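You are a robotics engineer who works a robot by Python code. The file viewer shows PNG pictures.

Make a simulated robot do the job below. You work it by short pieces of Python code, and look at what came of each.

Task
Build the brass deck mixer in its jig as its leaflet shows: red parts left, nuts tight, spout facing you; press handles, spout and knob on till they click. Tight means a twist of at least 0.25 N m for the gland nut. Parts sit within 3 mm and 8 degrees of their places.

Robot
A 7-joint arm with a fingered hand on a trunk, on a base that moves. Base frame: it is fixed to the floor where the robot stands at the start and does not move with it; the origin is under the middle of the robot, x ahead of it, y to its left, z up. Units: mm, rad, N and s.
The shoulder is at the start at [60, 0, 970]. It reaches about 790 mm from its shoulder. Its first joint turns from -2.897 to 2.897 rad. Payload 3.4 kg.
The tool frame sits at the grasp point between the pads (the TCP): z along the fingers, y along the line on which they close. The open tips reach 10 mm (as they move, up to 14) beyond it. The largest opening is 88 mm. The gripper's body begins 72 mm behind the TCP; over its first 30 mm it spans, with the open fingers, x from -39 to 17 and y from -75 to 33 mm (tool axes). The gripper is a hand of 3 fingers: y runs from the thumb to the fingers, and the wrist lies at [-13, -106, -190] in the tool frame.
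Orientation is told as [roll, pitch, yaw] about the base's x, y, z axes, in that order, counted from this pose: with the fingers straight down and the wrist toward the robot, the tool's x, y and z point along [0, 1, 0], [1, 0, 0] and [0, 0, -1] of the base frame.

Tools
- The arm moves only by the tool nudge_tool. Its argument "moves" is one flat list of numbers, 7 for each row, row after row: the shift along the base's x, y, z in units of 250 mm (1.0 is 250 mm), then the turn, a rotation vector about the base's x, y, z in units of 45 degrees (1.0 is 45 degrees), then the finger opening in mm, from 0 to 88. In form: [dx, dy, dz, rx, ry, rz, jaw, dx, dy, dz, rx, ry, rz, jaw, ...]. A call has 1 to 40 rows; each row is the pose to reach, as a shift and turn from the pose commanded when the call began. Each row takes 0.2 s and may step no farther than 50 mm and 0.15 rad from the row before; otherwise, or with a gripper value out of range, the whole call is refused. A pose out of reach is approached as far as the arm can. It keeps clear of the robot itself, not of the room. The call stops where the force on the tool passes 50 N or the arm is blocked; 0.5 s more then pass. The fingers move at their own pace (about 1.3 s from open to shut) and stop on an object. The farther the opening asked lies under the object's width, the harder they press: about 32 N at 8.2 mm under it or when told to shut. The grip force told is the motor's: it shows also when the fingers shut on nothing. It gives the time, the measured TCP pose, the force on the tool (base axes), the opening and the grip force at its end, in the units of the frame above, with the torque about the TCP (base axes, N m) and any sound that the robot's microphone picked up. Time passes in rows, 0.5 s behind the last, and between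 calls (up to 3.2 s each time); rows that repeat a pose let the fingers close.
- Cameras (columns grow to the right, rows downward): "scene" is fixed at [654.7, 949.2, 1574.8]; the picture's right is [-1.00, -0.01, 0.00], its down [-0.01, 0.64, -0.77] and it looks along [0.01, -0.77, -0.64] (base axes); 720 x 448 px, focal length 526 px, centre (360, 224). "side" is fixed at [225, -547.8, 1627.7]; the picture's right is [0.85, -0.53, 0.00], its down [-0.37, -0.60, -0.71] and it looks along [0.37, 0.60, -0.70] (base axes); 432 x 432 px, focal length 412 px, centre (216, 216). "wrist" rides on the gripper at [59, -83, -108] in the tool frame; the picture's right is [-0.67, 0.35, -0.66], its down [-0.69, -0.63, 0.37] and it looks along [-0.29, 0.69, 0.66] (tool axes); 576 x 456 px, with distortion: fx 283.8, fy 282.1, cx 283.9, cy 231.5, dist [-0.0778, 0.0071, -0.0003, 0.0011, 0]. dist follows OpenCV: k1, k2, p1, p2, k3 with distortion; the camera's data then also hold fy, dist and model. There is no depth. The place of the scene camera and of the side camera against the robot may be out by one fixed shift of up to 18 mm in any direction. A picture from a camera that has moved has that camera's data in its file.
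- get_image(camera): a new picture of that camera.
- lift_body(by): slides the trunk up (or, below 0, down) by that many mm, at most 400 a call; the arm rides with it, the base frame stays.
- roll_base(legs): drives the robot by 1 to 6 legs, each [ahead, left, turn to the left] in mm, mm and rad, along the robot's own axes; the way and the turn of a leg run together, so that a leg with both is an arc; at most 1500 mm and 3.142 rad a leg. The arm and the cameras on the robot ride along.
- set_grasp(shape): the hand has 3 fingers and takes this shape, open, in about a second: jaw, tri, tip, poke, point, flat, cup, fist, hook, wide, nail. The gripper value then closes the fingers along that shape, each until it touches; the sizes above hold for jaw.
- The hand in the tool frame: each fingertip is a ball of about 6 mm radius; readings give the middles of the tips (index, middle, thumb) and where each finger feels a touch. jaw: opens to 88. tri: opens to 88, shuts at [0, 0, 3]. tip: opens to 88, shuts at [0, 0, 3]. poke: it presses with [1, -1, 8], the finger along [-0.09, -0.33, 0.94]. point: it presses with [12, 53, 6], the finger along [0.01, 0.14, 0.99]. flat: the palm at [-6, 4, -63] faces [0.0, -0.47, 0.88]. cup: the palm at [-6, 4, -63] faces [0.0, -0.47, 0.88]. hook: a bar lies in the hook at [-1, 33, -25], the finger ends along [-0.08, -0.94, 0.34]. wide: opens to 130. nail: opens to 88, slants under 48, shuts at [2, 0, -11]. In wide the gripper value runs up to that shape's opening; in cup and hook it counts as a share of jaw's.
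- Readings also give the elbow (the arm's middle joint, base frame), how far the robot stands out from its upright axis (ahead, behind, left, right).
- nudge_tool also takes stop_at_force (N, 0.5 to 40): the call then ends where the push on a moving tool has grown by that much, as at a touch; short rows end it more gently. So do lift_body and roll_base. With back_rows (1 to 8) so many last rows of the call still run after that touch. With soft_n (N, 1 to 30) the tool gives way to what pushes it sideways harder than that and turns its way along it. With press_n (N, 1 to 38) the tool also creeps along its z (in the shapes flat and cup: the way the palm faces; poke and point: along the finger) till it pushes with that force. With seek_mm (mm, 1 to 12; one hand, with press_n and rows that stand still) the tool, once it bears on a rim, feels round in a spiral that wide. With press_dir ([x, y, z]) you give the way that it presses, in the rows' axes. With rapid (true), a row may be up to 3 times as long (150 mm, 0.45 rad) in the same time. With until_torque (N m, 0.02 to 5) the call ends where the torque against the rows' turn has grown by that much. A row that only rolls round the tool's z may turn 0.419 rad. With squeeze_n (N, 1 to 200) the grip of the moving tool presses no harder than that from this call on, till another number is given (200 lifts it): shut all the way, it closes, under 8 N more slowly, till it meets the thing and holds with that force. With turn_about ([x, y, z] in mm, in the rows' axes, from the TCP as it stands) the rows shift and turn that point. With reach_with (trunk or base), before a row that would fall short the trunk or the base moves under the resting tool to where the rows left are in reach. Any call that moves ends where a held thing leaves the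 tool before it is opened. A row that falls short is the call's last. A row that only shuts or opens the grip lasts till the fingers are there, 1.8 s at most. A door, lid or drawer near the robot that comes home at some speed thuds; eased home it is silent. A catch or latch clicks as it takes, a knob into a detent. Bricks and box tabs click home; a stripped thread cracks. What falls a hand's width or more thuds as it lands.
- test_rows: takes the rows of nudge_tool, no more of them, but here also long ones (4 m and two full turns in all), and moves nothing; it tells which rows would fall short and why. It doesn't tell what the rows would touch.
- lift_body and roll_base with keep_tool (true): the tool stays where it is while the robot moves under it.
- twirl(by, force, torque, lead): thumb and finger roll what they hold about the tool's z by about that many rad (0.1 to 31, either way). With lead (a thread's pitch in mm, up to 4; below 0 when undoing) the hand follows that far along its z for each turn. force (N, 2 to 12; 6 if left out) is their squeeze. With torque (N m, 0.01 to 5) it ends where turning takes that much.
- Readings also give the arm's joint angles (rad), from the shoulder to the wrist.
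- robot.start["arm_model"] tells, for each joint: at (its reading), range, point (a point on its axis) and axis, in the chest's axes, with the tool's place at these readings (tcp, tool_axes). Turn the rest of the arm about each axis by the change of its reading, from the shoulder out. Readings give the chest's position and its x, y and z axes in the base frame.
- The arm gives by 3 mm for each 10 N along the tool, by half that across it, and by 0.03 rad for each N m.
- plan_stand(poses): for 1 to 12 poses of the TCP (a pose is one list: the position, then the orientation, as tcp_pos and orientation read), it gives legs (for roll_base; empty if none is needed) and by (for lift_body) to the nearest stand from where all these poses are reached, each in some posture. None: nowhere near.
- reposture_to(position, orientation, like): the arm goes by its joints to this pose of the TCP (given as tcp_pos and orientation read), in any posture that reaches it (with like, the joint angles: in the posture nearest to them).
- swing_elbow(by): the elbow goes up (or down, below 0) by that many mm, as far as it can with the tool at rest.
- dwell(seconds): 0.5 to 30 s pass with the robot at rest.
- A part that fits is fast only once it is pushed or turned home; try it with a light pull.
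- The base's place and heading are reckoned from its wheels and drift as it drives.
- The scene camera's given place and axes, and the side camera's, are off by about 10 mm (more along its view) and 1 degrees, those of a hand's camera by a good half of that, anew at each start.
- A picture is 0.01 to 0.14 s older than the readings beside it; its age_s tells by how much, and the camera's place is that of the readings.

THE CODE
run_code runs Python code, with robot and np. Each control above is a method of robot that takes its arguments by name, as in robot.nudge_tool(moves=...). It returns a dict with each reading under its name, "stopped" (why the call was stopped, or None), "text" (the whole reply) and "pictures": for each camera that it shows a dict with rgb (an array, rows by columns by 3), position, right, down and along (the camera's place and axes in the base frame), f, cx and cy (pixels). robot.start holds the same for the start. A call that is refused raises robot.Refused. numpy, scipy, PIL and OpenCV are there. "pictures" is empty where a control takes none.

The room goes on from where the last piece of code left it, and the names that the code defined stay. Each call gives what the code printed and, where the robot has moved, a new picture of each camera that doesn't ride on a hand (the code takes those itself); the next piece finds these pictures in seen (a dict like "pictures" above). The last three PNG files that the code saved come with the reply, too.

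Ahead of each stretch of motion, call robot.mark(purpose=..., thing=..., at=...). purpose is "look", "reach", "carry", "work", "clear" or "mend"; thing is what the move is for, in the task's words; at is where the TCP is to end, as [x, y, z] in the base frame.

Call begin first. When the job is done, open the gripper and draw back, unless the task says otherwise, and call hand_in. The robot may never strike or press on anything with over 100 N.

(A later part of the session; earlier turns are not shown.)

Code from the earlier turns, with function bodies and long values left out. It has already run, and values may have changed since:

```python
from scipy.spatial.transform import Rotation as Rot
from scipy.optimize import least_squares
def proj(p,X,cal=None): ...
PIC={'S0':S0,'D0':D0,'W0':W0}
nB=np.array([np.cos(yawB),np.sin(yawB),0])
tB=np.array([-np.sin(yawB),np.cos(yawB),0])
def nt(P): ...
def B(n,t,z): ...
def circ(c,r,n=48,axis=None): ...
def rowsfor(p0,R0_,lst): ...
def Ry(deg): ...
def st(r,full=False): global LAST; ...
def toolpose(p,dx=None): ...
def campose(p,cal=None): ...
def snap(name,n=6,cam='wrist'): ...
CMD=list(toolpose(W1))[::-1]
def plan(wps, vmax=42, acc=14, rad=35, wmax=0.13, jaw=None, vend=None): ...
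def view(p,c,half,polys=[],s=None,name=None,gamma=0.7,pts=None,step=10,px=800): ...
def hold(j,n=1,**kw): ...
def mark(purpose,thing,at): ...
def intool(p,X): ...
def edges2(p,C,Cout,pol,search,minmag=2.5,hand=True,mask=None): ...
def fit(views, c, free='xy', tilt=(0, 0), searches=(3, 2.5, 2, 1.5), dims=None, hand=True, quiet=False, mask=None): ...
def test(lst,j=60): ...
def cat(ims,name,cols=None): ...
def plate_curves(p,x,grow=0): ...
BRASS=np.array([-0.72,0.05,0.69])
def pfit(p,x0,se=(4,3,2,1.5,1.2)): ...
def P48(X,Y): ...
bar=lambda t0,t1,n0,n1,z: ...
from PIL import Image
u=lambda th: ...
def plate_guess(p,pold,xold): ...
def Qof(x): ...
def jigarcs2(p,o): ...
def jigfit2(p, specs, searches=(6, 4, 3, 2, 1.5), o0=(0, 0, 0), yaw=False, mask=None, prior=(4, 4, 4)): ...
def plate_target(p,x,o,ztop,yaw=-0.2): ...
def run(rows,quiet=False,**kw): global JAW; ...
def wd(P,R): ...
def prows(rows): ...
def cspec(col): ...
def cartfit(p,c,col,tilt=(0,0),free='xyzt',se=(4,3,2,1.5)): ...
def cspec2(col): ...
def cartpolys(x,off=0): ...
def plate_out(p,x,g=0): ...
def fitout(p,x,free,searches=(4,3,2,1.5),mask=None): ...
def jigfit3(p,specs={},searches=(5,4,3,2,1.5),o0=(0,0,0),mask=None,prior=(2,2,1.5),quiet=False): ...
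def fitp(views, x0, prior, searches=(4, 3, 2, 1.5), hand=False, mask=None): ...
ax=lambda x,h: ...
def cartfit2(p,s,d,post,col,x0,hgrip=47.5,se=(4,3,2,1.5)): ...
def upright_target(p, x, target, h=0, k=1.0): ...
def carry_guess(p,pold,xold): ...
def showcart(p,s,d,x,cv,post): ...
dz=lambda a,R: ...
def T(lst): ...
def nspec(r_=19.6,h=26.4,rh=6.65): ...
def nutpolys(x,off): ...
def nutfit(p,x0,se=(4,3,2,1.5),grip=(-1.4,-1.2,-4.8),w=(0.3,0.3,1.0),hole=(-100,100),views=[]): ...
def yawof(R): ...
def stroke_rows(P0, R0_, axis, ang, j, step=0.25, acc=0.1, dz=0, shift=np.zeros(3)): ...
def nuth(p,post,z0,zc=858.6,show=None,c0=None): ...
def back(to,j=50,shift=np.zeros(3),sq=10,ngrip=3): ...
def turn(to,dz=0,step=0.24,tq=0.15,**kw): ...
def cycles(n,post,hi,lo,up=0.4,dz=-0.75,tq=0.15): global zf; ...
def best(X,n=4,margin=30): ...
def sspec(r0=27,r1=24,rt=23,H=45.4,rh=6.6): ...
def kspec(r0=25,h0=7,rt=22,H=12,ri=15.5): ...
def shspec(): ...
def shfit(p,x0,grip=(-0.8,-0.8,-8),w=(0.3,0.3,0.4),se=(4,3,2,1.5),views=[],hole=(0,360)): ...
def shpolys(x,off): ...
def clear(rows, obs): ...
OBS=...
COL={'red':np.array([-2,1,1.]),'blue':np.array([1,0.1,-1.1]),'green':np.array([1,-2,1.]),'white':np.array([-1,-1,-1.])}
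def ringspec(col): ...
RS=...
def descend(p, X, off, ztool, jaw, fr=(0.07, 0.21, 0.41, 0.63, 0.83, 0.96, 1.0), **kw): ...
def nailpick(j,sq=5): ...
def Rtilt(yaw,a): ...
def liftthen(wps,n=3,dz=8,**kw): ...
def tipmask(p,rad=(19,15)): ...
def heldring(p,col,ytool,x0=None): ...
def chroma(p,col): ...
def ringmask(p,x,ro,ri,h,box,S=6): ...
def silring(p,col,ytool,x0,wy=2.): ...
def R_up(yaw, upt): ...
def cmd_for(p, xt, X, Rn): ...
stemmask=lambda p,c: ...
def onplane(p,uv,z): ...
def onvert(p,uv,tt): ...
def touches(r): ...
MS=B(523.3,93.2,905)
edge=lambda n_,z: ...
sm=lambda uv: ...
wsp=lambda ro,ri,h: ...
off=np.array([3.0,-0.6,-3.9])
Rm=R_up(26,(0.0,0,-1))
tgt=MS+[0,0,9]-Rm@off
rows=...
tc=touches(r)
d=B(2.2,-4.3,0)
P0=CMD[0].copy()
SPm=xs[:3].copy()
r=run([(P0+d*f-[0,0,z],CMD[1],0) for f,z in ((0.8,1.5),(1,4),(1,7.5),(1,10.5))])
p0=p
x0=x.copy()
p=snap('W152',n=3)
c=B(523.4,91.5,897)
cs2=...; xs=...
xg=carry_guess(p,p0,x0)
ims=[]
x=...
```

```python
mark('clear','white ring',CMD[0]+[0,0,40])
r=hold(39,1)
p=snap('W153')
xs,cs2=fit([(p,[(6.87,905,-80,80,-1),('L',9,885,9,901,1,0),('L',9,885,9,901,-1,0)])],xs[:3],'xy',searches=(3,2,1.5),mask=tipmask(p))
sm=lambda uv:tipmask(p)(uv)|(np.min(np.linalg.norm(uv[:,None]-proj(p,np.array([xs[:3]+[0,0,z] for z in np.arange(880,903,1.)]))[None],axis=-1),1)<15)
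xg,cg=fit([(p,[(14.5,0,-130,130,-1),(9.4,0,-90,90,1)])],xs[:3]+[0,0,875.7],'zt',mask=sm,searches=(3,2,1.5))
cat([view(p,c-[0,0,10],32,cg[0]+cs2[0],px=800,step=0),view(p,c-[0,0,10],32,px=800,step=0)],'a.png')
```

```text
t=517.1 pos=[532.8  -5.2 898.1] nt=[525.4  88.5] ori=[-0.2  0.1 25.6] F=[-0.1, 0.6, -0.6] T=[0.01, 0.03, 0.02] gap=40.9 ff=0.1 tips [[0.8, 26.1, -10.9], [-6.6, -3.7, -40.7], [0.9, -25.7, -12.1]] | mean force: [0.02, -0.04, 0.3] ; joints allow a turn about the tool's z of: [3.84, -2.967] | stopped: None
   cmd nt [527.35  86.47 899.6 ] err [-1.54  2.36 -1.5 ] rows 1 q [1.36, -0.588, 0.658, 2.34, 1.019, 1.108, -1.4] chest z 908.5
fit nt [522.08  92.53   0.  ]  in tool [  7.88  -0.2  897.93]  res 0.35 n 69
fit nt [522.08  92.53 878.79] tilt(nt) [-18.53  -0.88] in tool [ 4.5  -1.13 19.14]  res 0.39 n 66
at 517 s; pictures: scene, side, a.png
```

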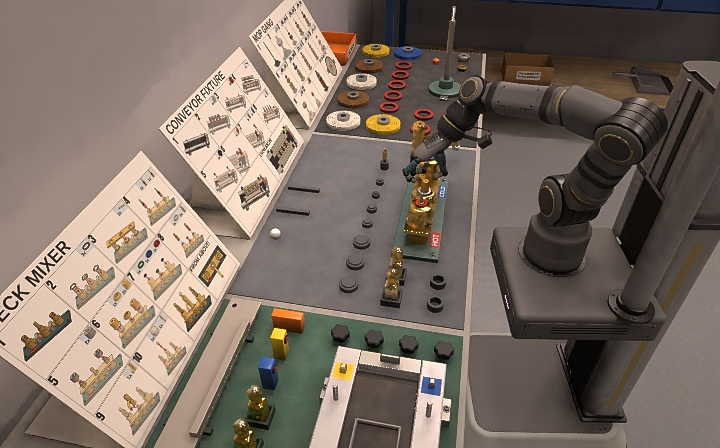

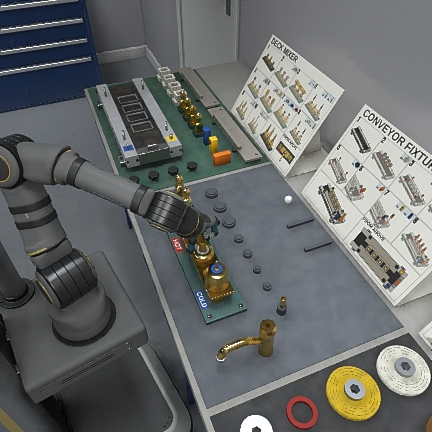

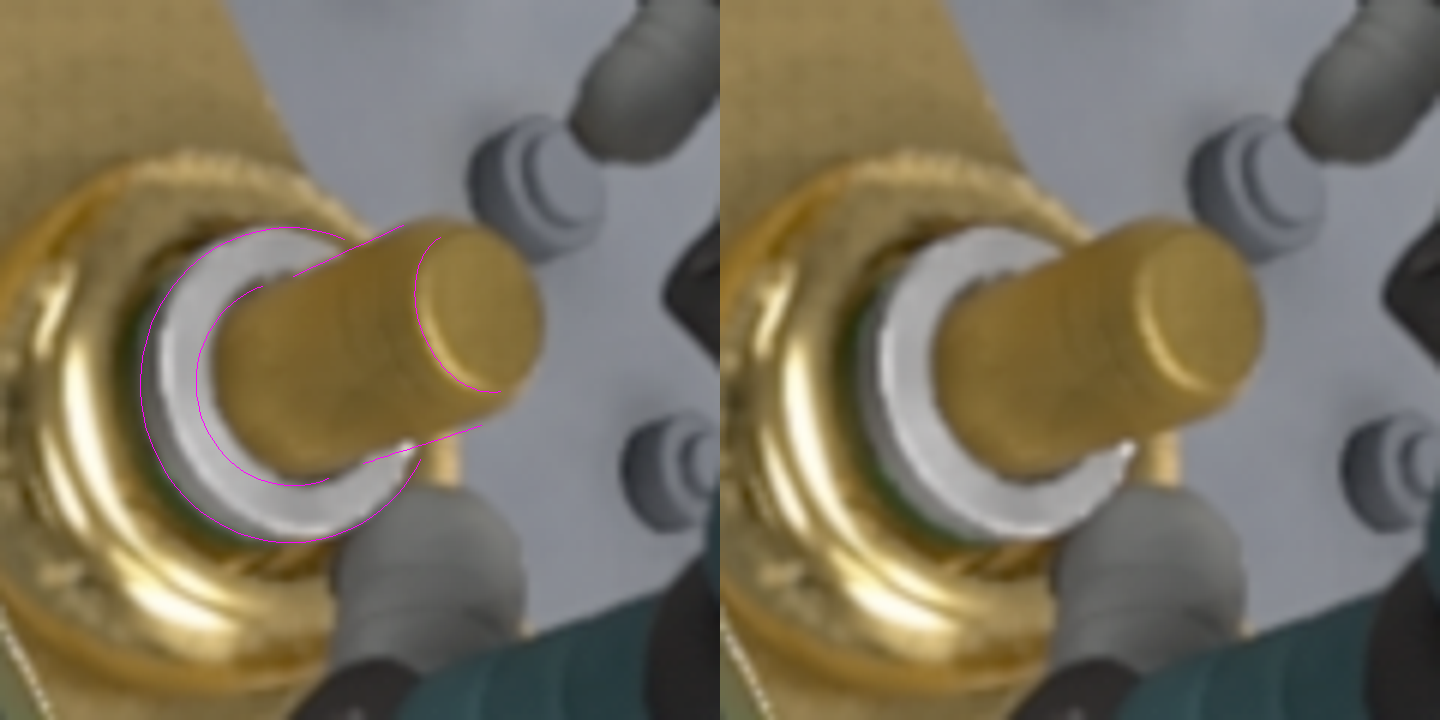

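```python
sS=snap('S19',cam='scene'); sD=snap('D19',cam='side')
ims=[view(p,c-[0,0,16],26,[circ(xs[:3]+[0,0,875.7],14.6),circ(xs[:3]+[0,0,875.7],9.4),(circ(xs[:3]+[0,0,872.7],14.7),(255,255,0))],px=600,step=0)]
for z0,tl in ((878,(0,0)),(880,(0,0)),(879,(0,-0.15))):
    xg,cg=fit([(p,[(14.6,0,-135,135,-1),(9.5,0,-100,100,1)])],xs[:3]+[0,0,z0],'xyzt',tilt=tl,mask=sm,searches=(3,2,1.5))
    xg,cg=fit([(p,[(14.6,0,-135,135,-1),(9.5,0,-100,100,1)])],xs[:3]+[0,0,z0],'zt',tilt=tl,mask=sm,searches=(3,2,1.5))
    ims.append(view(p,c-[0,0,16],26,cg[0],px=600,step=0))
ims+=[view(sS,c-[0,0,16],40,px=600,step=0),view(sD,c-[0,0,16],40,px=600,step=0)]
cat(ims,'a.png',3)
```

```text
fit nt [521.65  92.89 879.59] tilt(nt) [ 2.08 -0.01] in tool [ 5.01 -1.36 18.34]  res 0.23 n 108
fit nt [522.08  92.53 879.39] tilt(nt) [0.02 1.59] in tool [ 4.5  -1.13 18.55]  res 0.30 n 100
fit nt [521.48  92.89 879.87] tilt(nt) [2.11 0.2 ] in tool [ 5.08 -1.52 18.07]  res 0.22 n 107
fit nt [522.08  92.53 879.45] tilt(nt) [-0.17  1.73] in tool [ 4.5  -1.13 18.49]  res 0.25 n 98
fit nt [522.19  92.91 878.75] tilt(nt) [ 2.3  -0.93] in tool [ 4.8  -0.86 19.19]  res 0.15 n 106
fit nt [522.08  92.53 879.42] tilt(nt) [-0.01  1.64] in tool [ 4.5  -1.13 18.52]  res 0.25 n 98
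at 517 s; pictures: a.png
```

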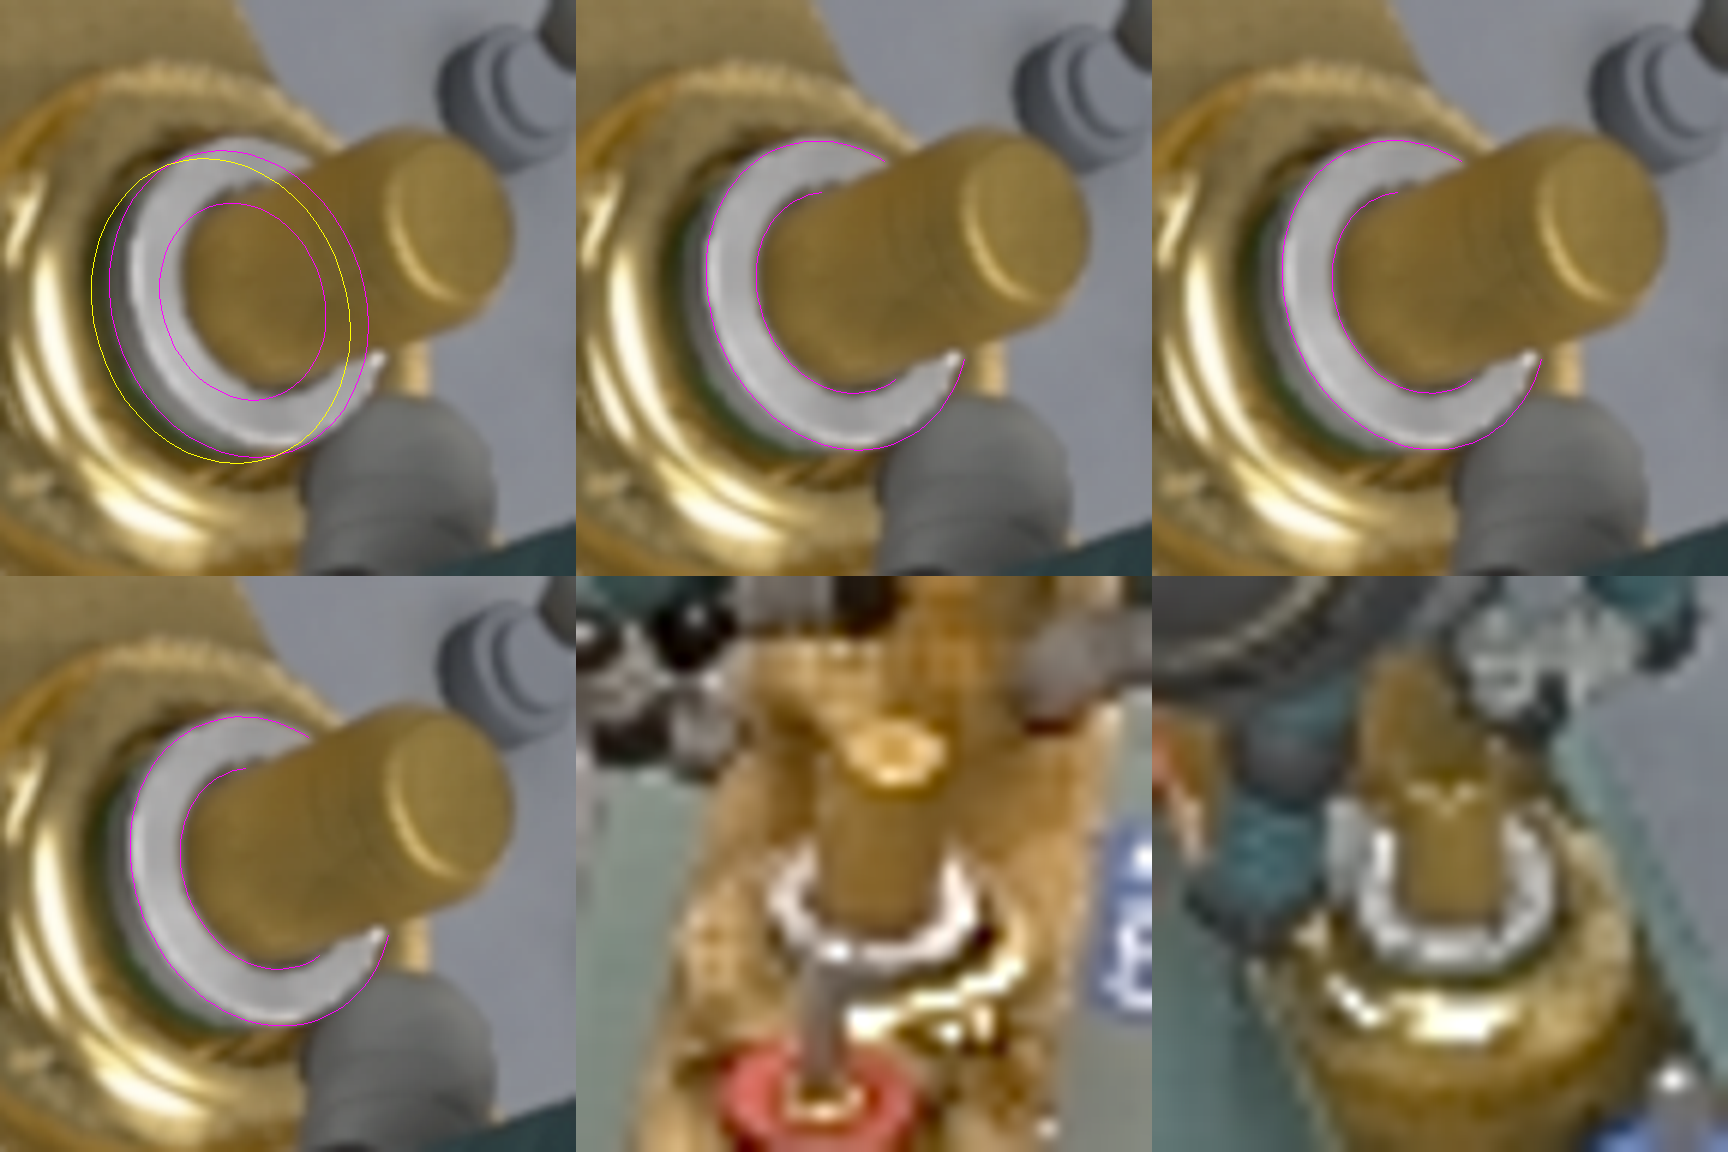

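```python
q=PIC['W152']
smq=lambda uv:tipmask(q)(uv)|(np.linalg.norm(uv-proj(q,B(522.3,92.5,902)),axis=1)<27)
dq=toolpose(q)[1]-toolpose(p)[1]; print('tool shift',nt(dq))
xq,cq=fit([(q,[(6.87,905,-80,80,-1)])],xs[:3],'xy',searches=(2,1.5),mask=tipmask(q))
xp_,cp_=fit([(p,[(6.87,905,-80,80,-1)])],xs[:3],'xy',searches=(2,1.5),mask=tipmask(p))
g1,c1=fit([(q,[(14.6,0,-110,110,-1),(9.5,0,-90,90,tuple(-COL['green']))])],xq[:3]+[0,0,874],'z',mask=smq,searches=(3,2,1.5))
g2,c2=fit([(p,[(14.6,0,-110,110,-1),(9.5,0,-90,90,1)])],xp_[:3]+[0,0,879],'z',mask=sm,searches=(3,2,1.5))
cat([view(q,c-[0,0,16],26,c1[0]+cq[0],px=800,step=0),view(p,c-[0,0,16],26,c2[0]+cp_[0]+[circ(xp_[:3]+[0,0,g2[2]-k],14.7)[:] for k in (3,)],px=800,step=0)],'a.png')
```

```text
tool shift [ 0.19 -0.16  0.3 ]
fit nt [521.86  92.23   0.  ]  in tool [  6.83  -0.76 898.24]  res 0.16 n 30
fit nt [522.05  92.2    0.  ]  in tool [  7.59  -0.36 897.93]  res 0.11 n 41
fit nt [521.86  92.23 874.79]  in tool [ 4.53 -1.55 23.46]  res 0.31 n 82
fit nt [522.05  92.2  879.51]  in tool [ 4.21 -1.3  18.43]  res 0.61 n 75
at 517 s; pictures: a.png
```

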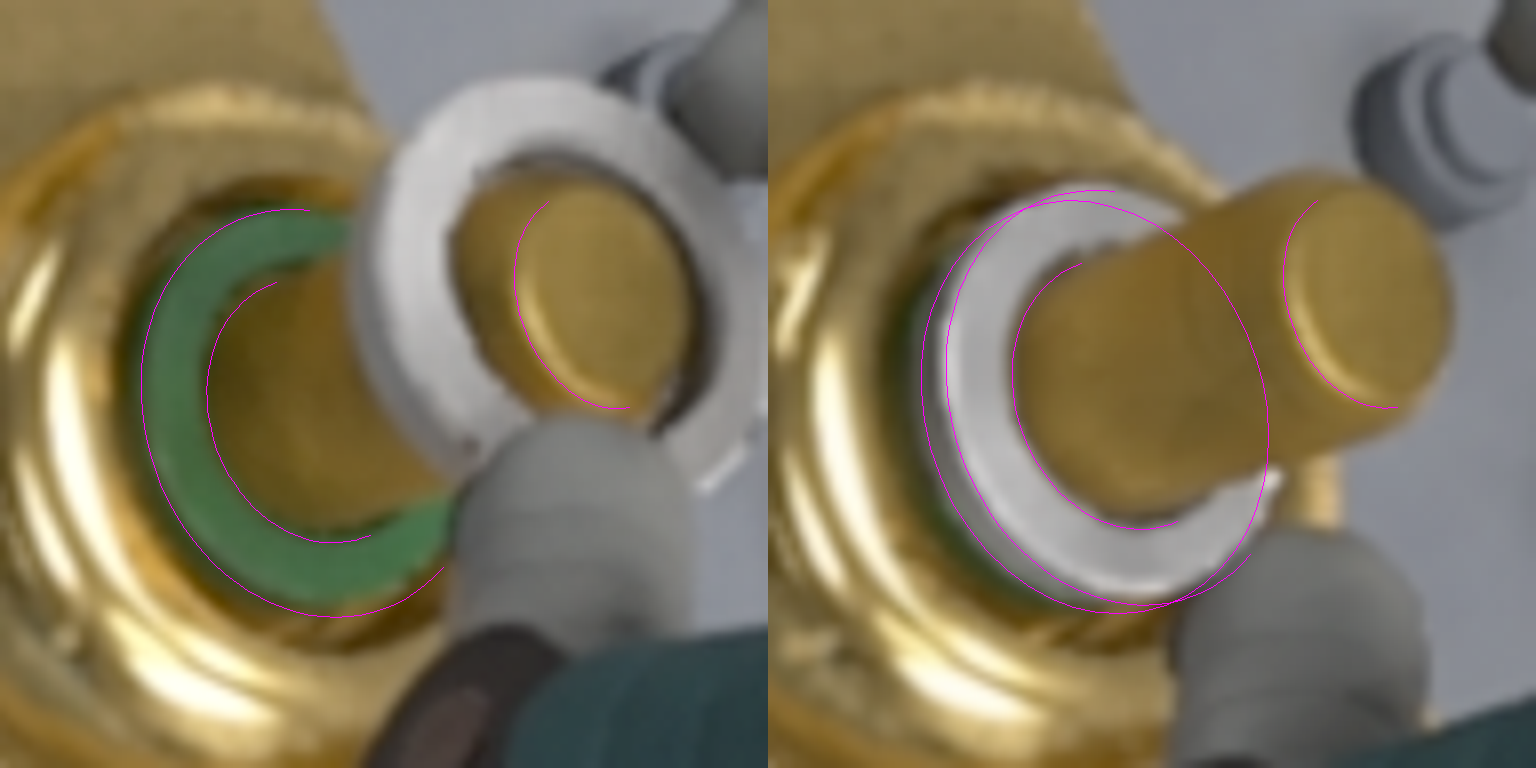

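```python
H2=B(555,303,850); H1=B(555,363,850)
print(best(H2,14)); print(best(H1,10))
cat([view(PIC[k],H2,55,px=600,step=0) for k in ['W136','W123','W116','W120']]+[view(sS,(H1+H2)/2,75,px=600,step=0),view(sD,(H1+H2)/2,75,px=600,step=0)],'a.png',3)
```

```text
[(173, 'W18', array([128.,  86.])), (190, 'W17', array([113., 119.])), (195, 'W16', array([110., 127.])), (201, 'W5', array([108., 135.])), (201, 'W15', array([111., 135.])), (219, 'W72', array([339., 229.])), (220, 'W19', array([ 96., 151.])), (228, 'W82', array([176., 133.])), (228, 'W115', array([188., 132.])), (228, 'W116', array([188., 132.])), (229, 'W71', array([328., 233.])), (230, 'W69', array([170., 132.])), (233, 'W80', array([183., 139.])), (235, 'W122', array([190., 128.]))]
[(218, 'W66', array([338., 230.])), (221, 'W72', array([301., 161.])), (226, 'W15', array([32., 58.])), (231, 'W71', array([291., 167.])), (232, 'W65', array([318., 240.])), (251, 'W19', array([46., 75.])), (259, 'W115', array([157.,  63.])), (259, 'W116', array([157.,  63.])), (260, 'W69', array([136.,  62.])), (260, 'W82', array([140.,  66.]))]
at 517 s; pictures: a.png
```

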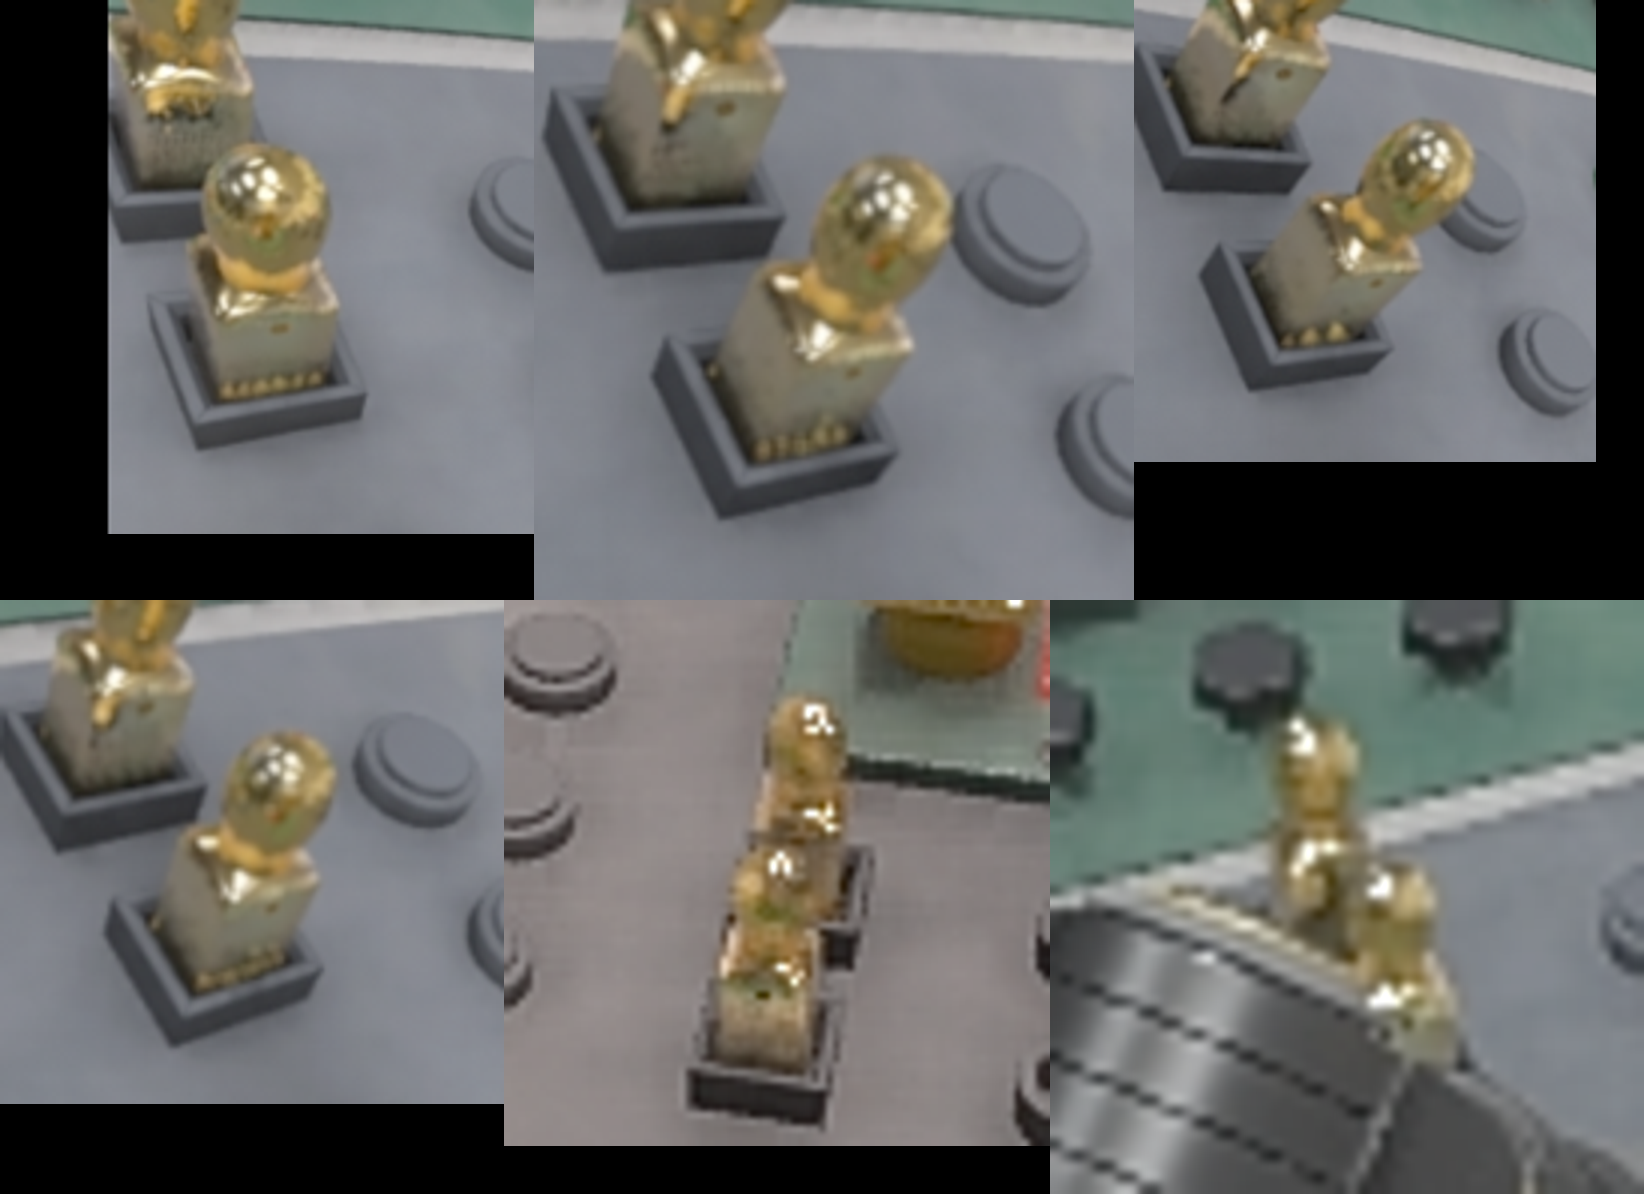

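```python
def genfit(views,x0,model,prior=None,searches=(4,3,2,1.5),xs=None,hand=True,mask=None,quiet=False):
    # model(p,x,grow)-> list of (curve,pol)
    x=np.array(x0,float)
    for se in searches:
        E=[[edges2(p,C,Co[0],pl,se if p['cam']=='wrist' else max(1,se/2),hand=hand,mask=(mask(p) if mask and p['cam']=='wrist' else None)) for (C,pl),Co in zip(model(p,x,0),model(p,x,0.3))] for p in views]
        def res(y):
            r=[]
            for p,Ep in zip(views,E):
                for (C,pl),e in zip(model(p,y,0),Ep):
                    z=((proj(p,C)-e[1])*e[2]).sum(1)[e[0]]; r.append(np.sign(z)*np.sqrt(np.log1p((z/0.4)**2))*0.4)
            return np.concatenate(r+[(y-x)*0.02]+([prior(y)] if prior else []))
        s=least_squares(res,x,x_scale=xs if xs is not None else 1.); x=s.x
    if not quiet: print('genfit',np.round(x,2),'res %.2f n %d'%(np.median(np.abs(s.fun)),len(s.fun)))
    return x
def ballsil(p,c,r,a0=-110,a1=110,up=np.array([0,0,1.])):
    cam=campose(p)[1]; v=cam-c; d=np.linalg.norm(v); v/=d; u=up-v*(up@v); u/=np.linalg.norm(u); w=np.cross(v,u)
    an=np.radians(np.linspace(a0,a1,40)); return c+v*r*r/d+r*np.sqrt(1-(r/d)**2)*(np.cos(an)[:,None]*u+np.sin(an)[:,None]*w)
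def boxsil(p,c,Q,a,z0,z1,rc=0.):
    # the two upright silhouette edges of a square bar (corner radius rc)
    cam=(campose(p)[1]-c)@Q; K=np.array([[sx*(a-rc),sy*(a-rc)] for sx in (1,-1) for sy in (1,-1)]); v=-cam[:2]/np.linalg.norm(cam[:2]); w=np.array([-v[1],v[0]])
    ang=((K-cam[:2])@w)/((K-cam[:2])@v); out=[]
    for i,sg in ((ang.argmax(),1),(ang.argmin(),-1)):
        k=K[i]+sg*w*rc; out.append(c+np.stack([np.full(20,k[0]),np.full(20,k[1]),np.linspace(z0,z1,20)],1)@Q.T)
    return out
QB=np.stack([nB,tB,[0,0,1.]],1)
def sq(c,Q,a,z): return c+np.array([[a,a,z],[a,-a,z],[-a,-a,z],[-a,a,z],[a,a,z]])@Q.T
def hmodel(off):
    def m(p,x,g):
        c=B(x[0],x[1],0)+off.get(p['name'],0); Q=QB@Rot.from_euler('z',x[2]).as_matrix()
        return [(L,0) for L in boxsil(p,c,Q,x[3]+g,824,845,1.0)]+[(ballsil(p,c+[0,0,x[4]],x[5]+g,-100,100),BRASS)]
    return m
names=['W136','W123','W116','W120','W72','W17','W19','W5']
for k in names:
    if 'o' not in PIC[k]: print(k,'no jig offset')
off={k:PIC[k].get('o',np.zeros(3)) for k in names}; print({k:nt(v) for k,v in off.items()})
V=[PIC[k] for k in names]
xh=genfit(V,[555,303,0,12,877,12],hmodel(off),xs=[1,1,0.05,1,1,1])
ims=[]
for p_ in V:
    c=B(xh[0],xh[1],0)+off[p_['name']]; Q=QB@Rot.from_euler('z',xh[2]).as_matrix()
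    ims.append(view(p_,c+[0,0,848],50,[C for C,_ in hmodel(off)(p_,xh,0)]+[(sq(c,Q,xh[3],z),(0,255,255)) for z in (803.6,850)],px=450,step=0))
cat(ims,'a.png',4)
```

```text
W116 no jig offset
W72 no jig offset
W19 no jig offset
W5 no jig offset
{'W136': array([ 0.11, -0.28,  0.12]), 'W123': array([ 0.48, -1.83, -0.22]), 'W116': array([0., 0., 0.]), 'W120': array([-0.98, -1.5 , -0.16]), 'W72': array([0., 0., 0.]), 'W17': array([ 0.25, -1.19, -0.91]), 'W19': array([0., 0., 0.]), 'W5': array([0., 0., 0.])}
genfit [553.36 302.16   0.08  11.37 879.73   9.76] res 0.37 n 491
at 517 s; pictures: a.png
```

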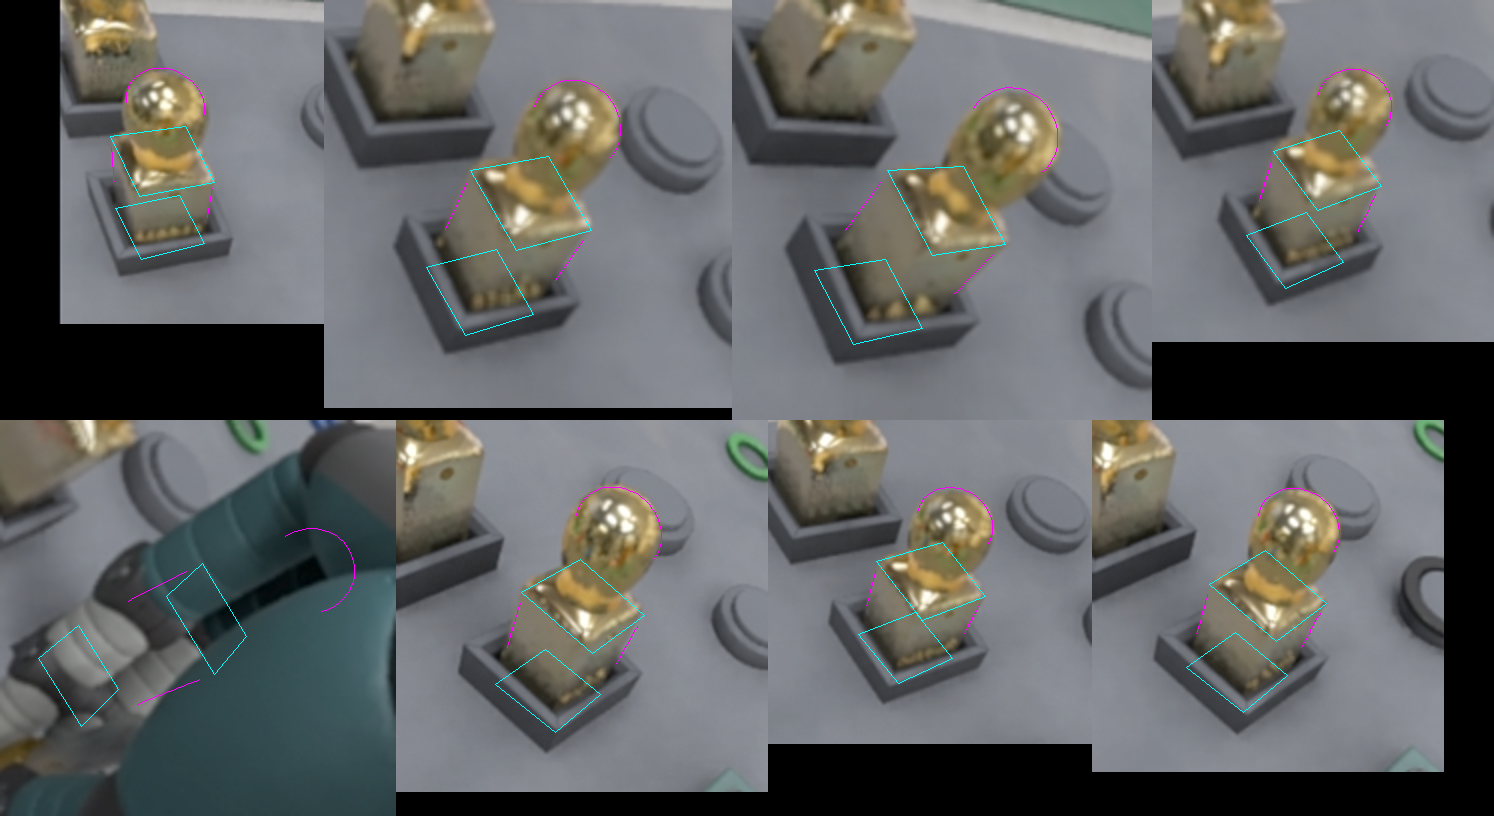

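```python
H2=B(553.6,302.4,0); H1=B(553.6,362.4,0)
pre=[(CMD[0]+[0,0,40],Ry(25)),(B(575,185,965),Ry(14)),(H2+[0,0,912],Ry(0)),(H2+[0,0,845],Ry(0)),(H2+[0,0,900],Ry(0))]
print('HOT yaw0',T(pre+[(B(560,250,985),Ry(0)),(B(523.6,185,992),Ry(0)),(B(523.6,185,948),Ry(0))]))
print('COLD yaw0',T(pre+[(B(585,200,985),Ry(0)),(B(560,80,995),Ry(0)),(B(523,5,992),Ry(0)),(B(523,5,948),Ry(0))]))
print('HOT yaw-90',T(pre+[(B(560,250,985),Ry(-45)),(B(525,183,992),Ry(-90)),(B(525,183,948),Ry(-90))]))
print(LAST['text'])
```

```text
HOT yaw0 every row is in reach
COLD yaw0 every row is in reach
HOT yaw-90 every row is in reach
time_s: 517.1
tcp_pos: [532.8, -5.2, 898.1]
orientation: [-0.004, 0.002, 0.27]
wrist_force: [-0.1, 0.6, -0.6]
mean force: [0.02, -0.04, 0.3]
ft_torque: [0.01, 0.03, 0.02]
finger_gap: 40.9
finger_force: 0.1
shape: nail
fingertips: [[0.8, 26.1, -10.9], [-6.6, -3.7, -40.7], [0.9, -25.7, -12.1]]
joint angles: [1.36, -0.588, 0.658, 2.34, 1.019, 1.108, -1.4]
elbow: [228.3, 185.3, 1140.4]
joints allow a turn about the tool's z of: [3.84, -2.967]
trunk travel left (down, up): [-382.0, 208.0]
robot x, y, heading: [178.3, 59.7, 0.005]
stands out: [412.0, 267.0, 265.0, 264.0]
chest position: [175.4, 61.1, 908.5]
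chest axes: [[1.0, 0.003, 0.0006], [-0.003, 1.0, -0.0006], [-0.0006, 0.0006, 1.0]]
at 517 s; pictures: scene, side
```

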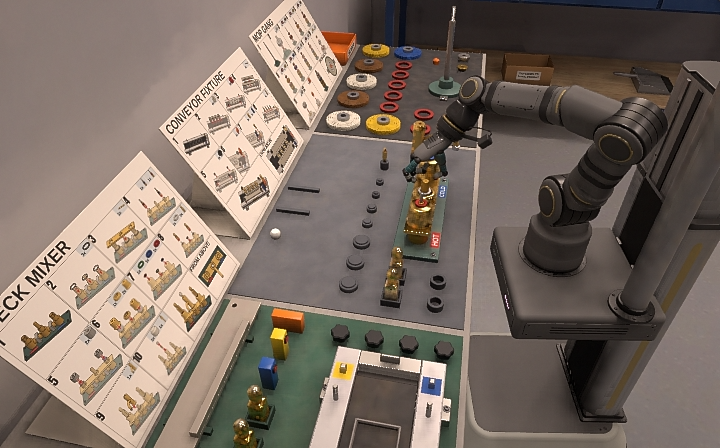

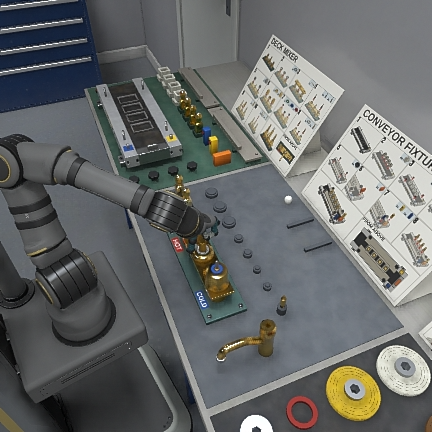

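```python
P0=CMD[0].copy(); R0h=Ry(0)
hov=H2+[0,0,912]-R0h@np.array([-1.8,-0.7,0])
rows=plan([(P0+B(3,2,50),Ry(24),22),(B(560,185,968),Ry(13),50),(hov+B(0,-12,22),Ry(1),18),(hov,R0h)],jaw=lambda u:39+min(1,max(0,u-1))*9)
prows(rows); clear(rows,{k:OBS[k] for k in ['hotstem','hotsh','h2','h1']})
mark('reach','handle',H2+[0,0,845])
r=run(rows)
r=robot.set_grasp(shape='jaw'); st(r); JAW=88
p=snap('W154')
m_=hmodel({})
x=genfit([p],[553.6,302.4,0,11.4,879.7,9.8],m_,prior=lambda y:np.array([(y[3]-11.4)*3,(y[4]-879.7)*2,(y[5]-10)*1,y[2]*10]),xs=[1,1,0.05,1,1,1],mask=tipmask)
c=B(x[0],x[1],0); Q=QB@Rot.from_euler('z',x[2]).as_matrix()
cat([Image.fromarray(p['rgb']),view(p,c+[0,0,848],50,[C for C,_ in m_(p,x,0)]+[(sq(c,Q,x[3],z),(0,255,255)) for z in (803.6,850)],px=900,step=0)],'a.png')
```

```text
[528.   86.9 910.6] yaw 25.6 j 39 wd 229
[529.9  89.1 936.9] yaw 24.5 j 39 wd 228
[540.  119.8 955.6] yaw 20.4 j 42 wd 226
[551.3 159.7 961.9] yaw 15.9 j 46 wd 233
[557.3 201.  960.3] yaw 11.3 j 48 wd 244
[557.  241.6 950. ] yaw 6.7 j 48 wd 259
[555.  279.4 937.8] yaw 2.3 j 48 wd 279
[554.3 298.8 921.6] yaw 0.4 j 48 wd 292
[554.3 304.2 912. ] yaw 0.0 j 48 wd 296
   clearance hotstem 14 (4, array([ -2., -40.,  10.]))
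   clearance hotsh 33 (5, array([-24., -40.,  10.]))
   clearance h2 26 (8, array([-2., 40., 10.]))
   clearance h1 41 (8, array([20., 40., 10.]))
t=519.5 pos=[598.2 204.8 910.5] nt=[552.9 306.7] ori=[-0.2  0.  -0. ] F=[0.1, -1.0, -0.3] T=[-0.02, 0.01, 0.0] gap=47.5 ff=0.2 tips [[0.4, 29.4, -11.0], [-6.6, -3.7, -40.7], [0.6, -30.2, -10.0]] | joints allow a turn about the tool's z of: [1.92, -2.793] | stopped: None
   cmd nt [554.3 304.2 912. ] err [-0.94  2.76 -1.5 ] rows 9 q [1.302, -1.175, 1.087, 2.066, 1.119, 1.134, -0.222] chest z 908.0
t=520.4 pos=[598.2 204.6 910.5] nt=[552.9 306.6] ori=[-0.1  0.   0.1] F=[-0.1, -0.5, 0.3] T=[0.0, -0.03, -0.02] gap=78.9 ff=0.0 tips [[4.9, 49.6, 1.6], [-9.0, 45.0, 3.8], [0.8, -49.8, 0.4]] |  | stopped: None
genfit [553.02 303.95  -0.06  11.27 879.67   9.37] res 0.18 n 88
at 520 s; pictures: scene, side, a.png
```

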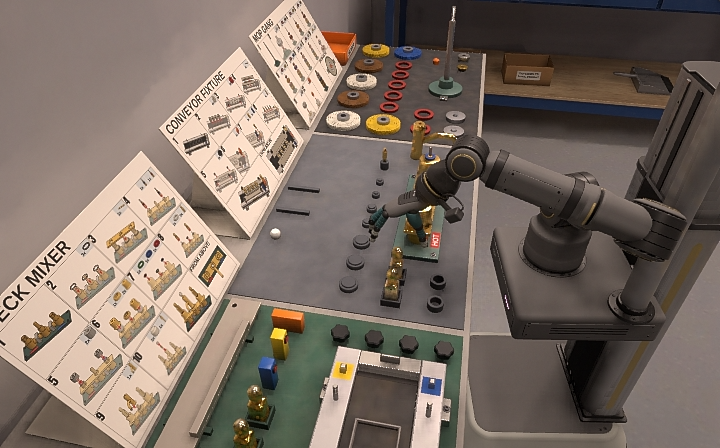

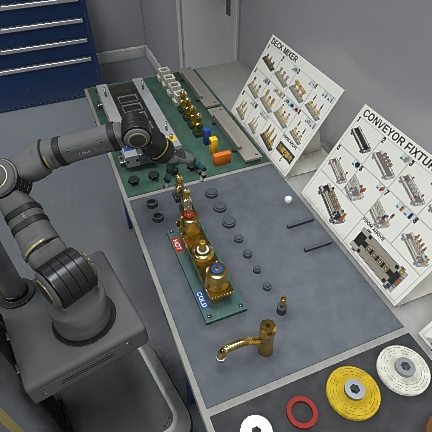

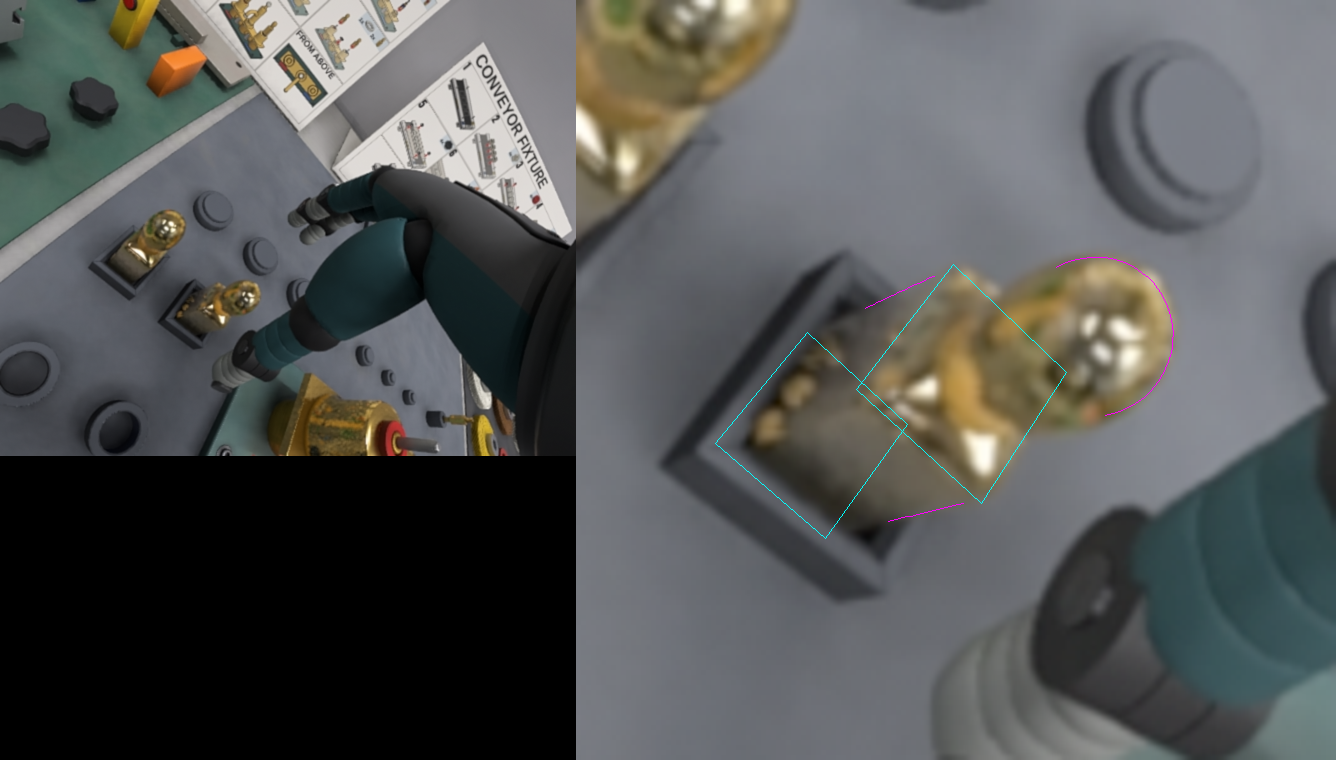

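```python
Hc=B(553.4,303.4,0)
tgt=Hc+[0,0,844.5]-R0h@np.array([-1.8,-0.7,0])+B(0.3,-0.8,0)
P0=CMD[0].copy(); d=tgt-P0
r=run([(P0+np.array([d[0]*min(1,f*2),d[1]*min(1,f*2),d[2]*f]),R0h,42) for f in (0.08,0.24,0.45,0.66,0.84,0.95,1.0)])
p=snap('W155')
def hedges(p,x,g,zb=822,zt=846,a=None):
    c=B(x[0],x[1],0); Q=QB@Rot.from_euler('z',x[2]).as_matrix()
    return [(L,0) for L in boxsil(p,c,Q,x[3]+g,zb,zt,1.0)]
c=Hc; Q=QB
cat([Image.fromarray(p['rgb']),view(p,c+[0,0,840],45,[(sq(c,Q,11.4,z),(0,255,255)) for z in (803.6,812,850)],px=900,step=0)],'a.png')
```

```text
t=522.3 pos=[599.6 204.4 844.8] nt=[554.3 306.6] ori=[-0.1  0.   0.1] F=[-0.1, -0.4, 0.2] T=[-0.01, 0.02, -0.04] gap=42.1 ff=0.1 tips [[4.4, 26.7, 2.9], [-8.7, 27.2, 3.0], [0.2, -28.3, 3.5]] | joints allow a turn about the tool's z of: [2.793, -3.316] | stopped: None
   cmd nt [554.4 304.4 844.5] err [0.33 2.18 0.3 ] rows 7 q [1.255, -1.168, 1.265, 2.201, 1.215, 0.932, -0.243] chest z 908.6
at 522 s; pictures: scene, side, a.png
```

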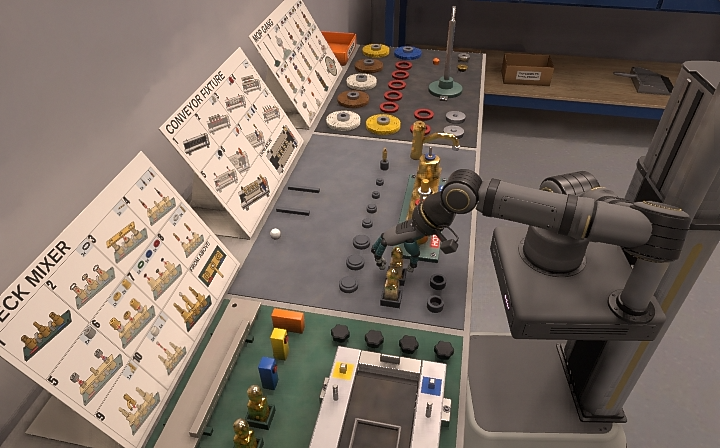

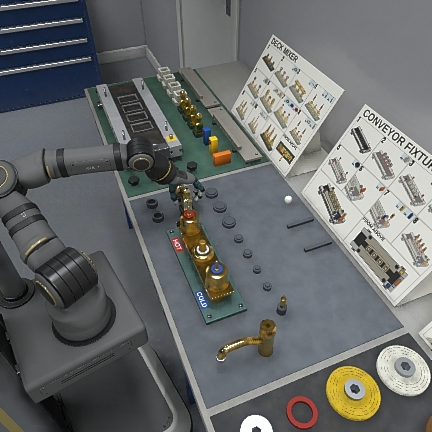

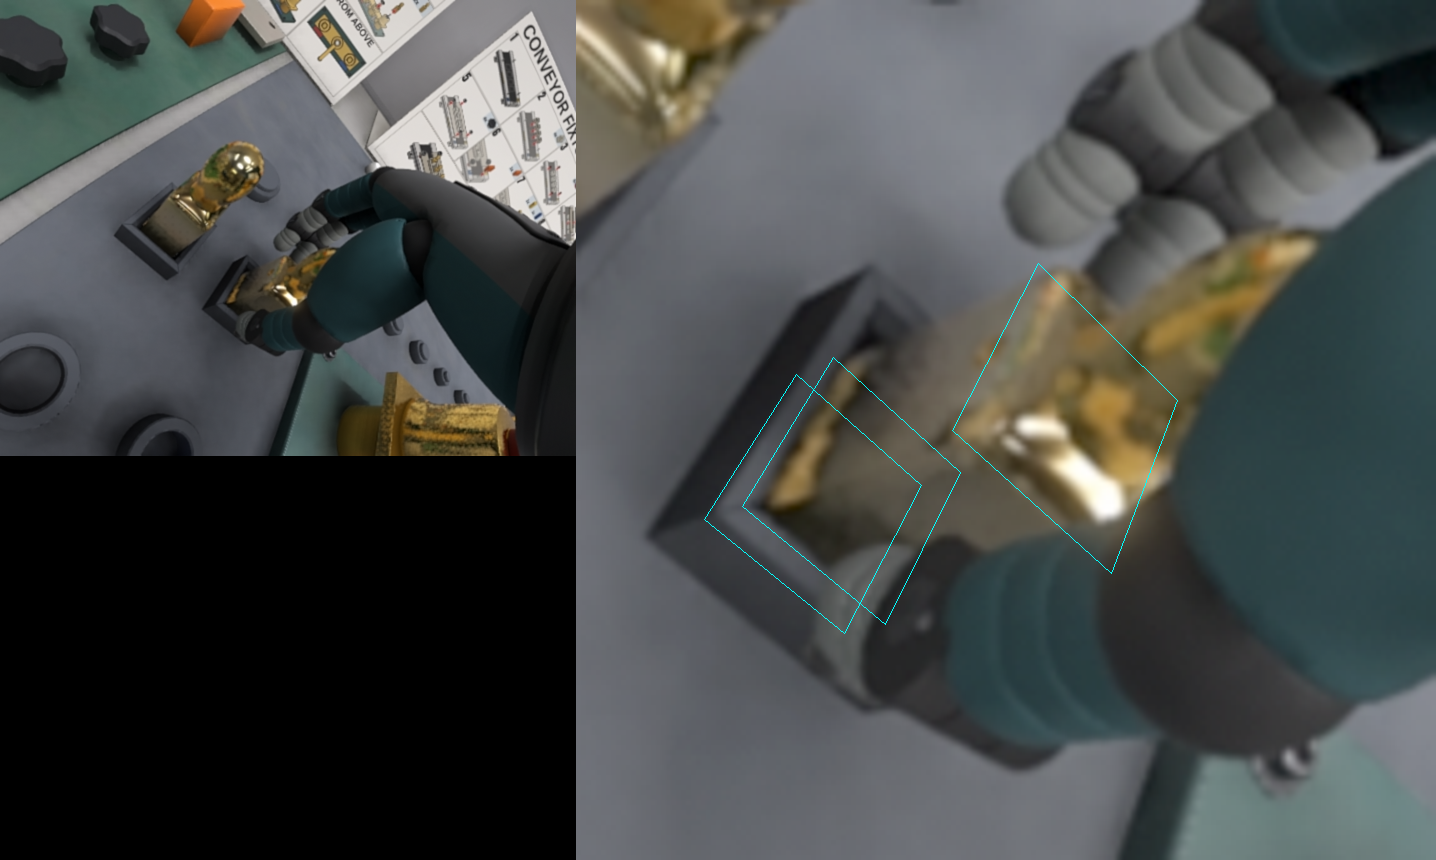

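```python
CMD[0]=CMD[0]+B(0,-2,0)
r=run([(CMD[0].copy(),R0h,38),(CMD[0].copy(),R0h,0)],squeeze_n=30)
p=snap('W156')
R,t=toolpose(p); c=t+R@np.array([-1.8,-0.7,0]); c[2]=0
cat([Image.fromarray(p['rgb']),view(p,c+[0,0,840],45,[(sq(c,QB,11.4,z),(0,255,255)) for z in (803.6,850)],px=900,step=0)],'a.png')
```

```text
t=524.1 pos=[599.6 204.3 844.4] nt=[554.4 306.5] ori=[-0.1  0.   0.1] F=[-0.1, -1.0, -0.3] T=[0.01, 0.01, 0.01] gap=18.3 ff=29.9 tips [[3.2, 15.3, 2.4], [-9.2, 16.3, 3.6], [1.8, -16.6, 2.2]] | mean force: [0.29, 0.02, 0.06] ; touch: [[3.8, 13.2, 3.5], [-8.1, 12.4, 3.4], [0.9, -11.7, 3.0]] ; joints allow a turn about the tool's z of: [2.793, -3.316] | stopped: None
   cmd nt [554.4 302.4 844.5] err [ 0.68  4.05 -0.1 ] rows 2 q [1.255, -1.168, 1.267, 2.201, 1.216, 0.932, -0.243] chest z 908.6
at 524 s; pictures: scene, side, a.png
```

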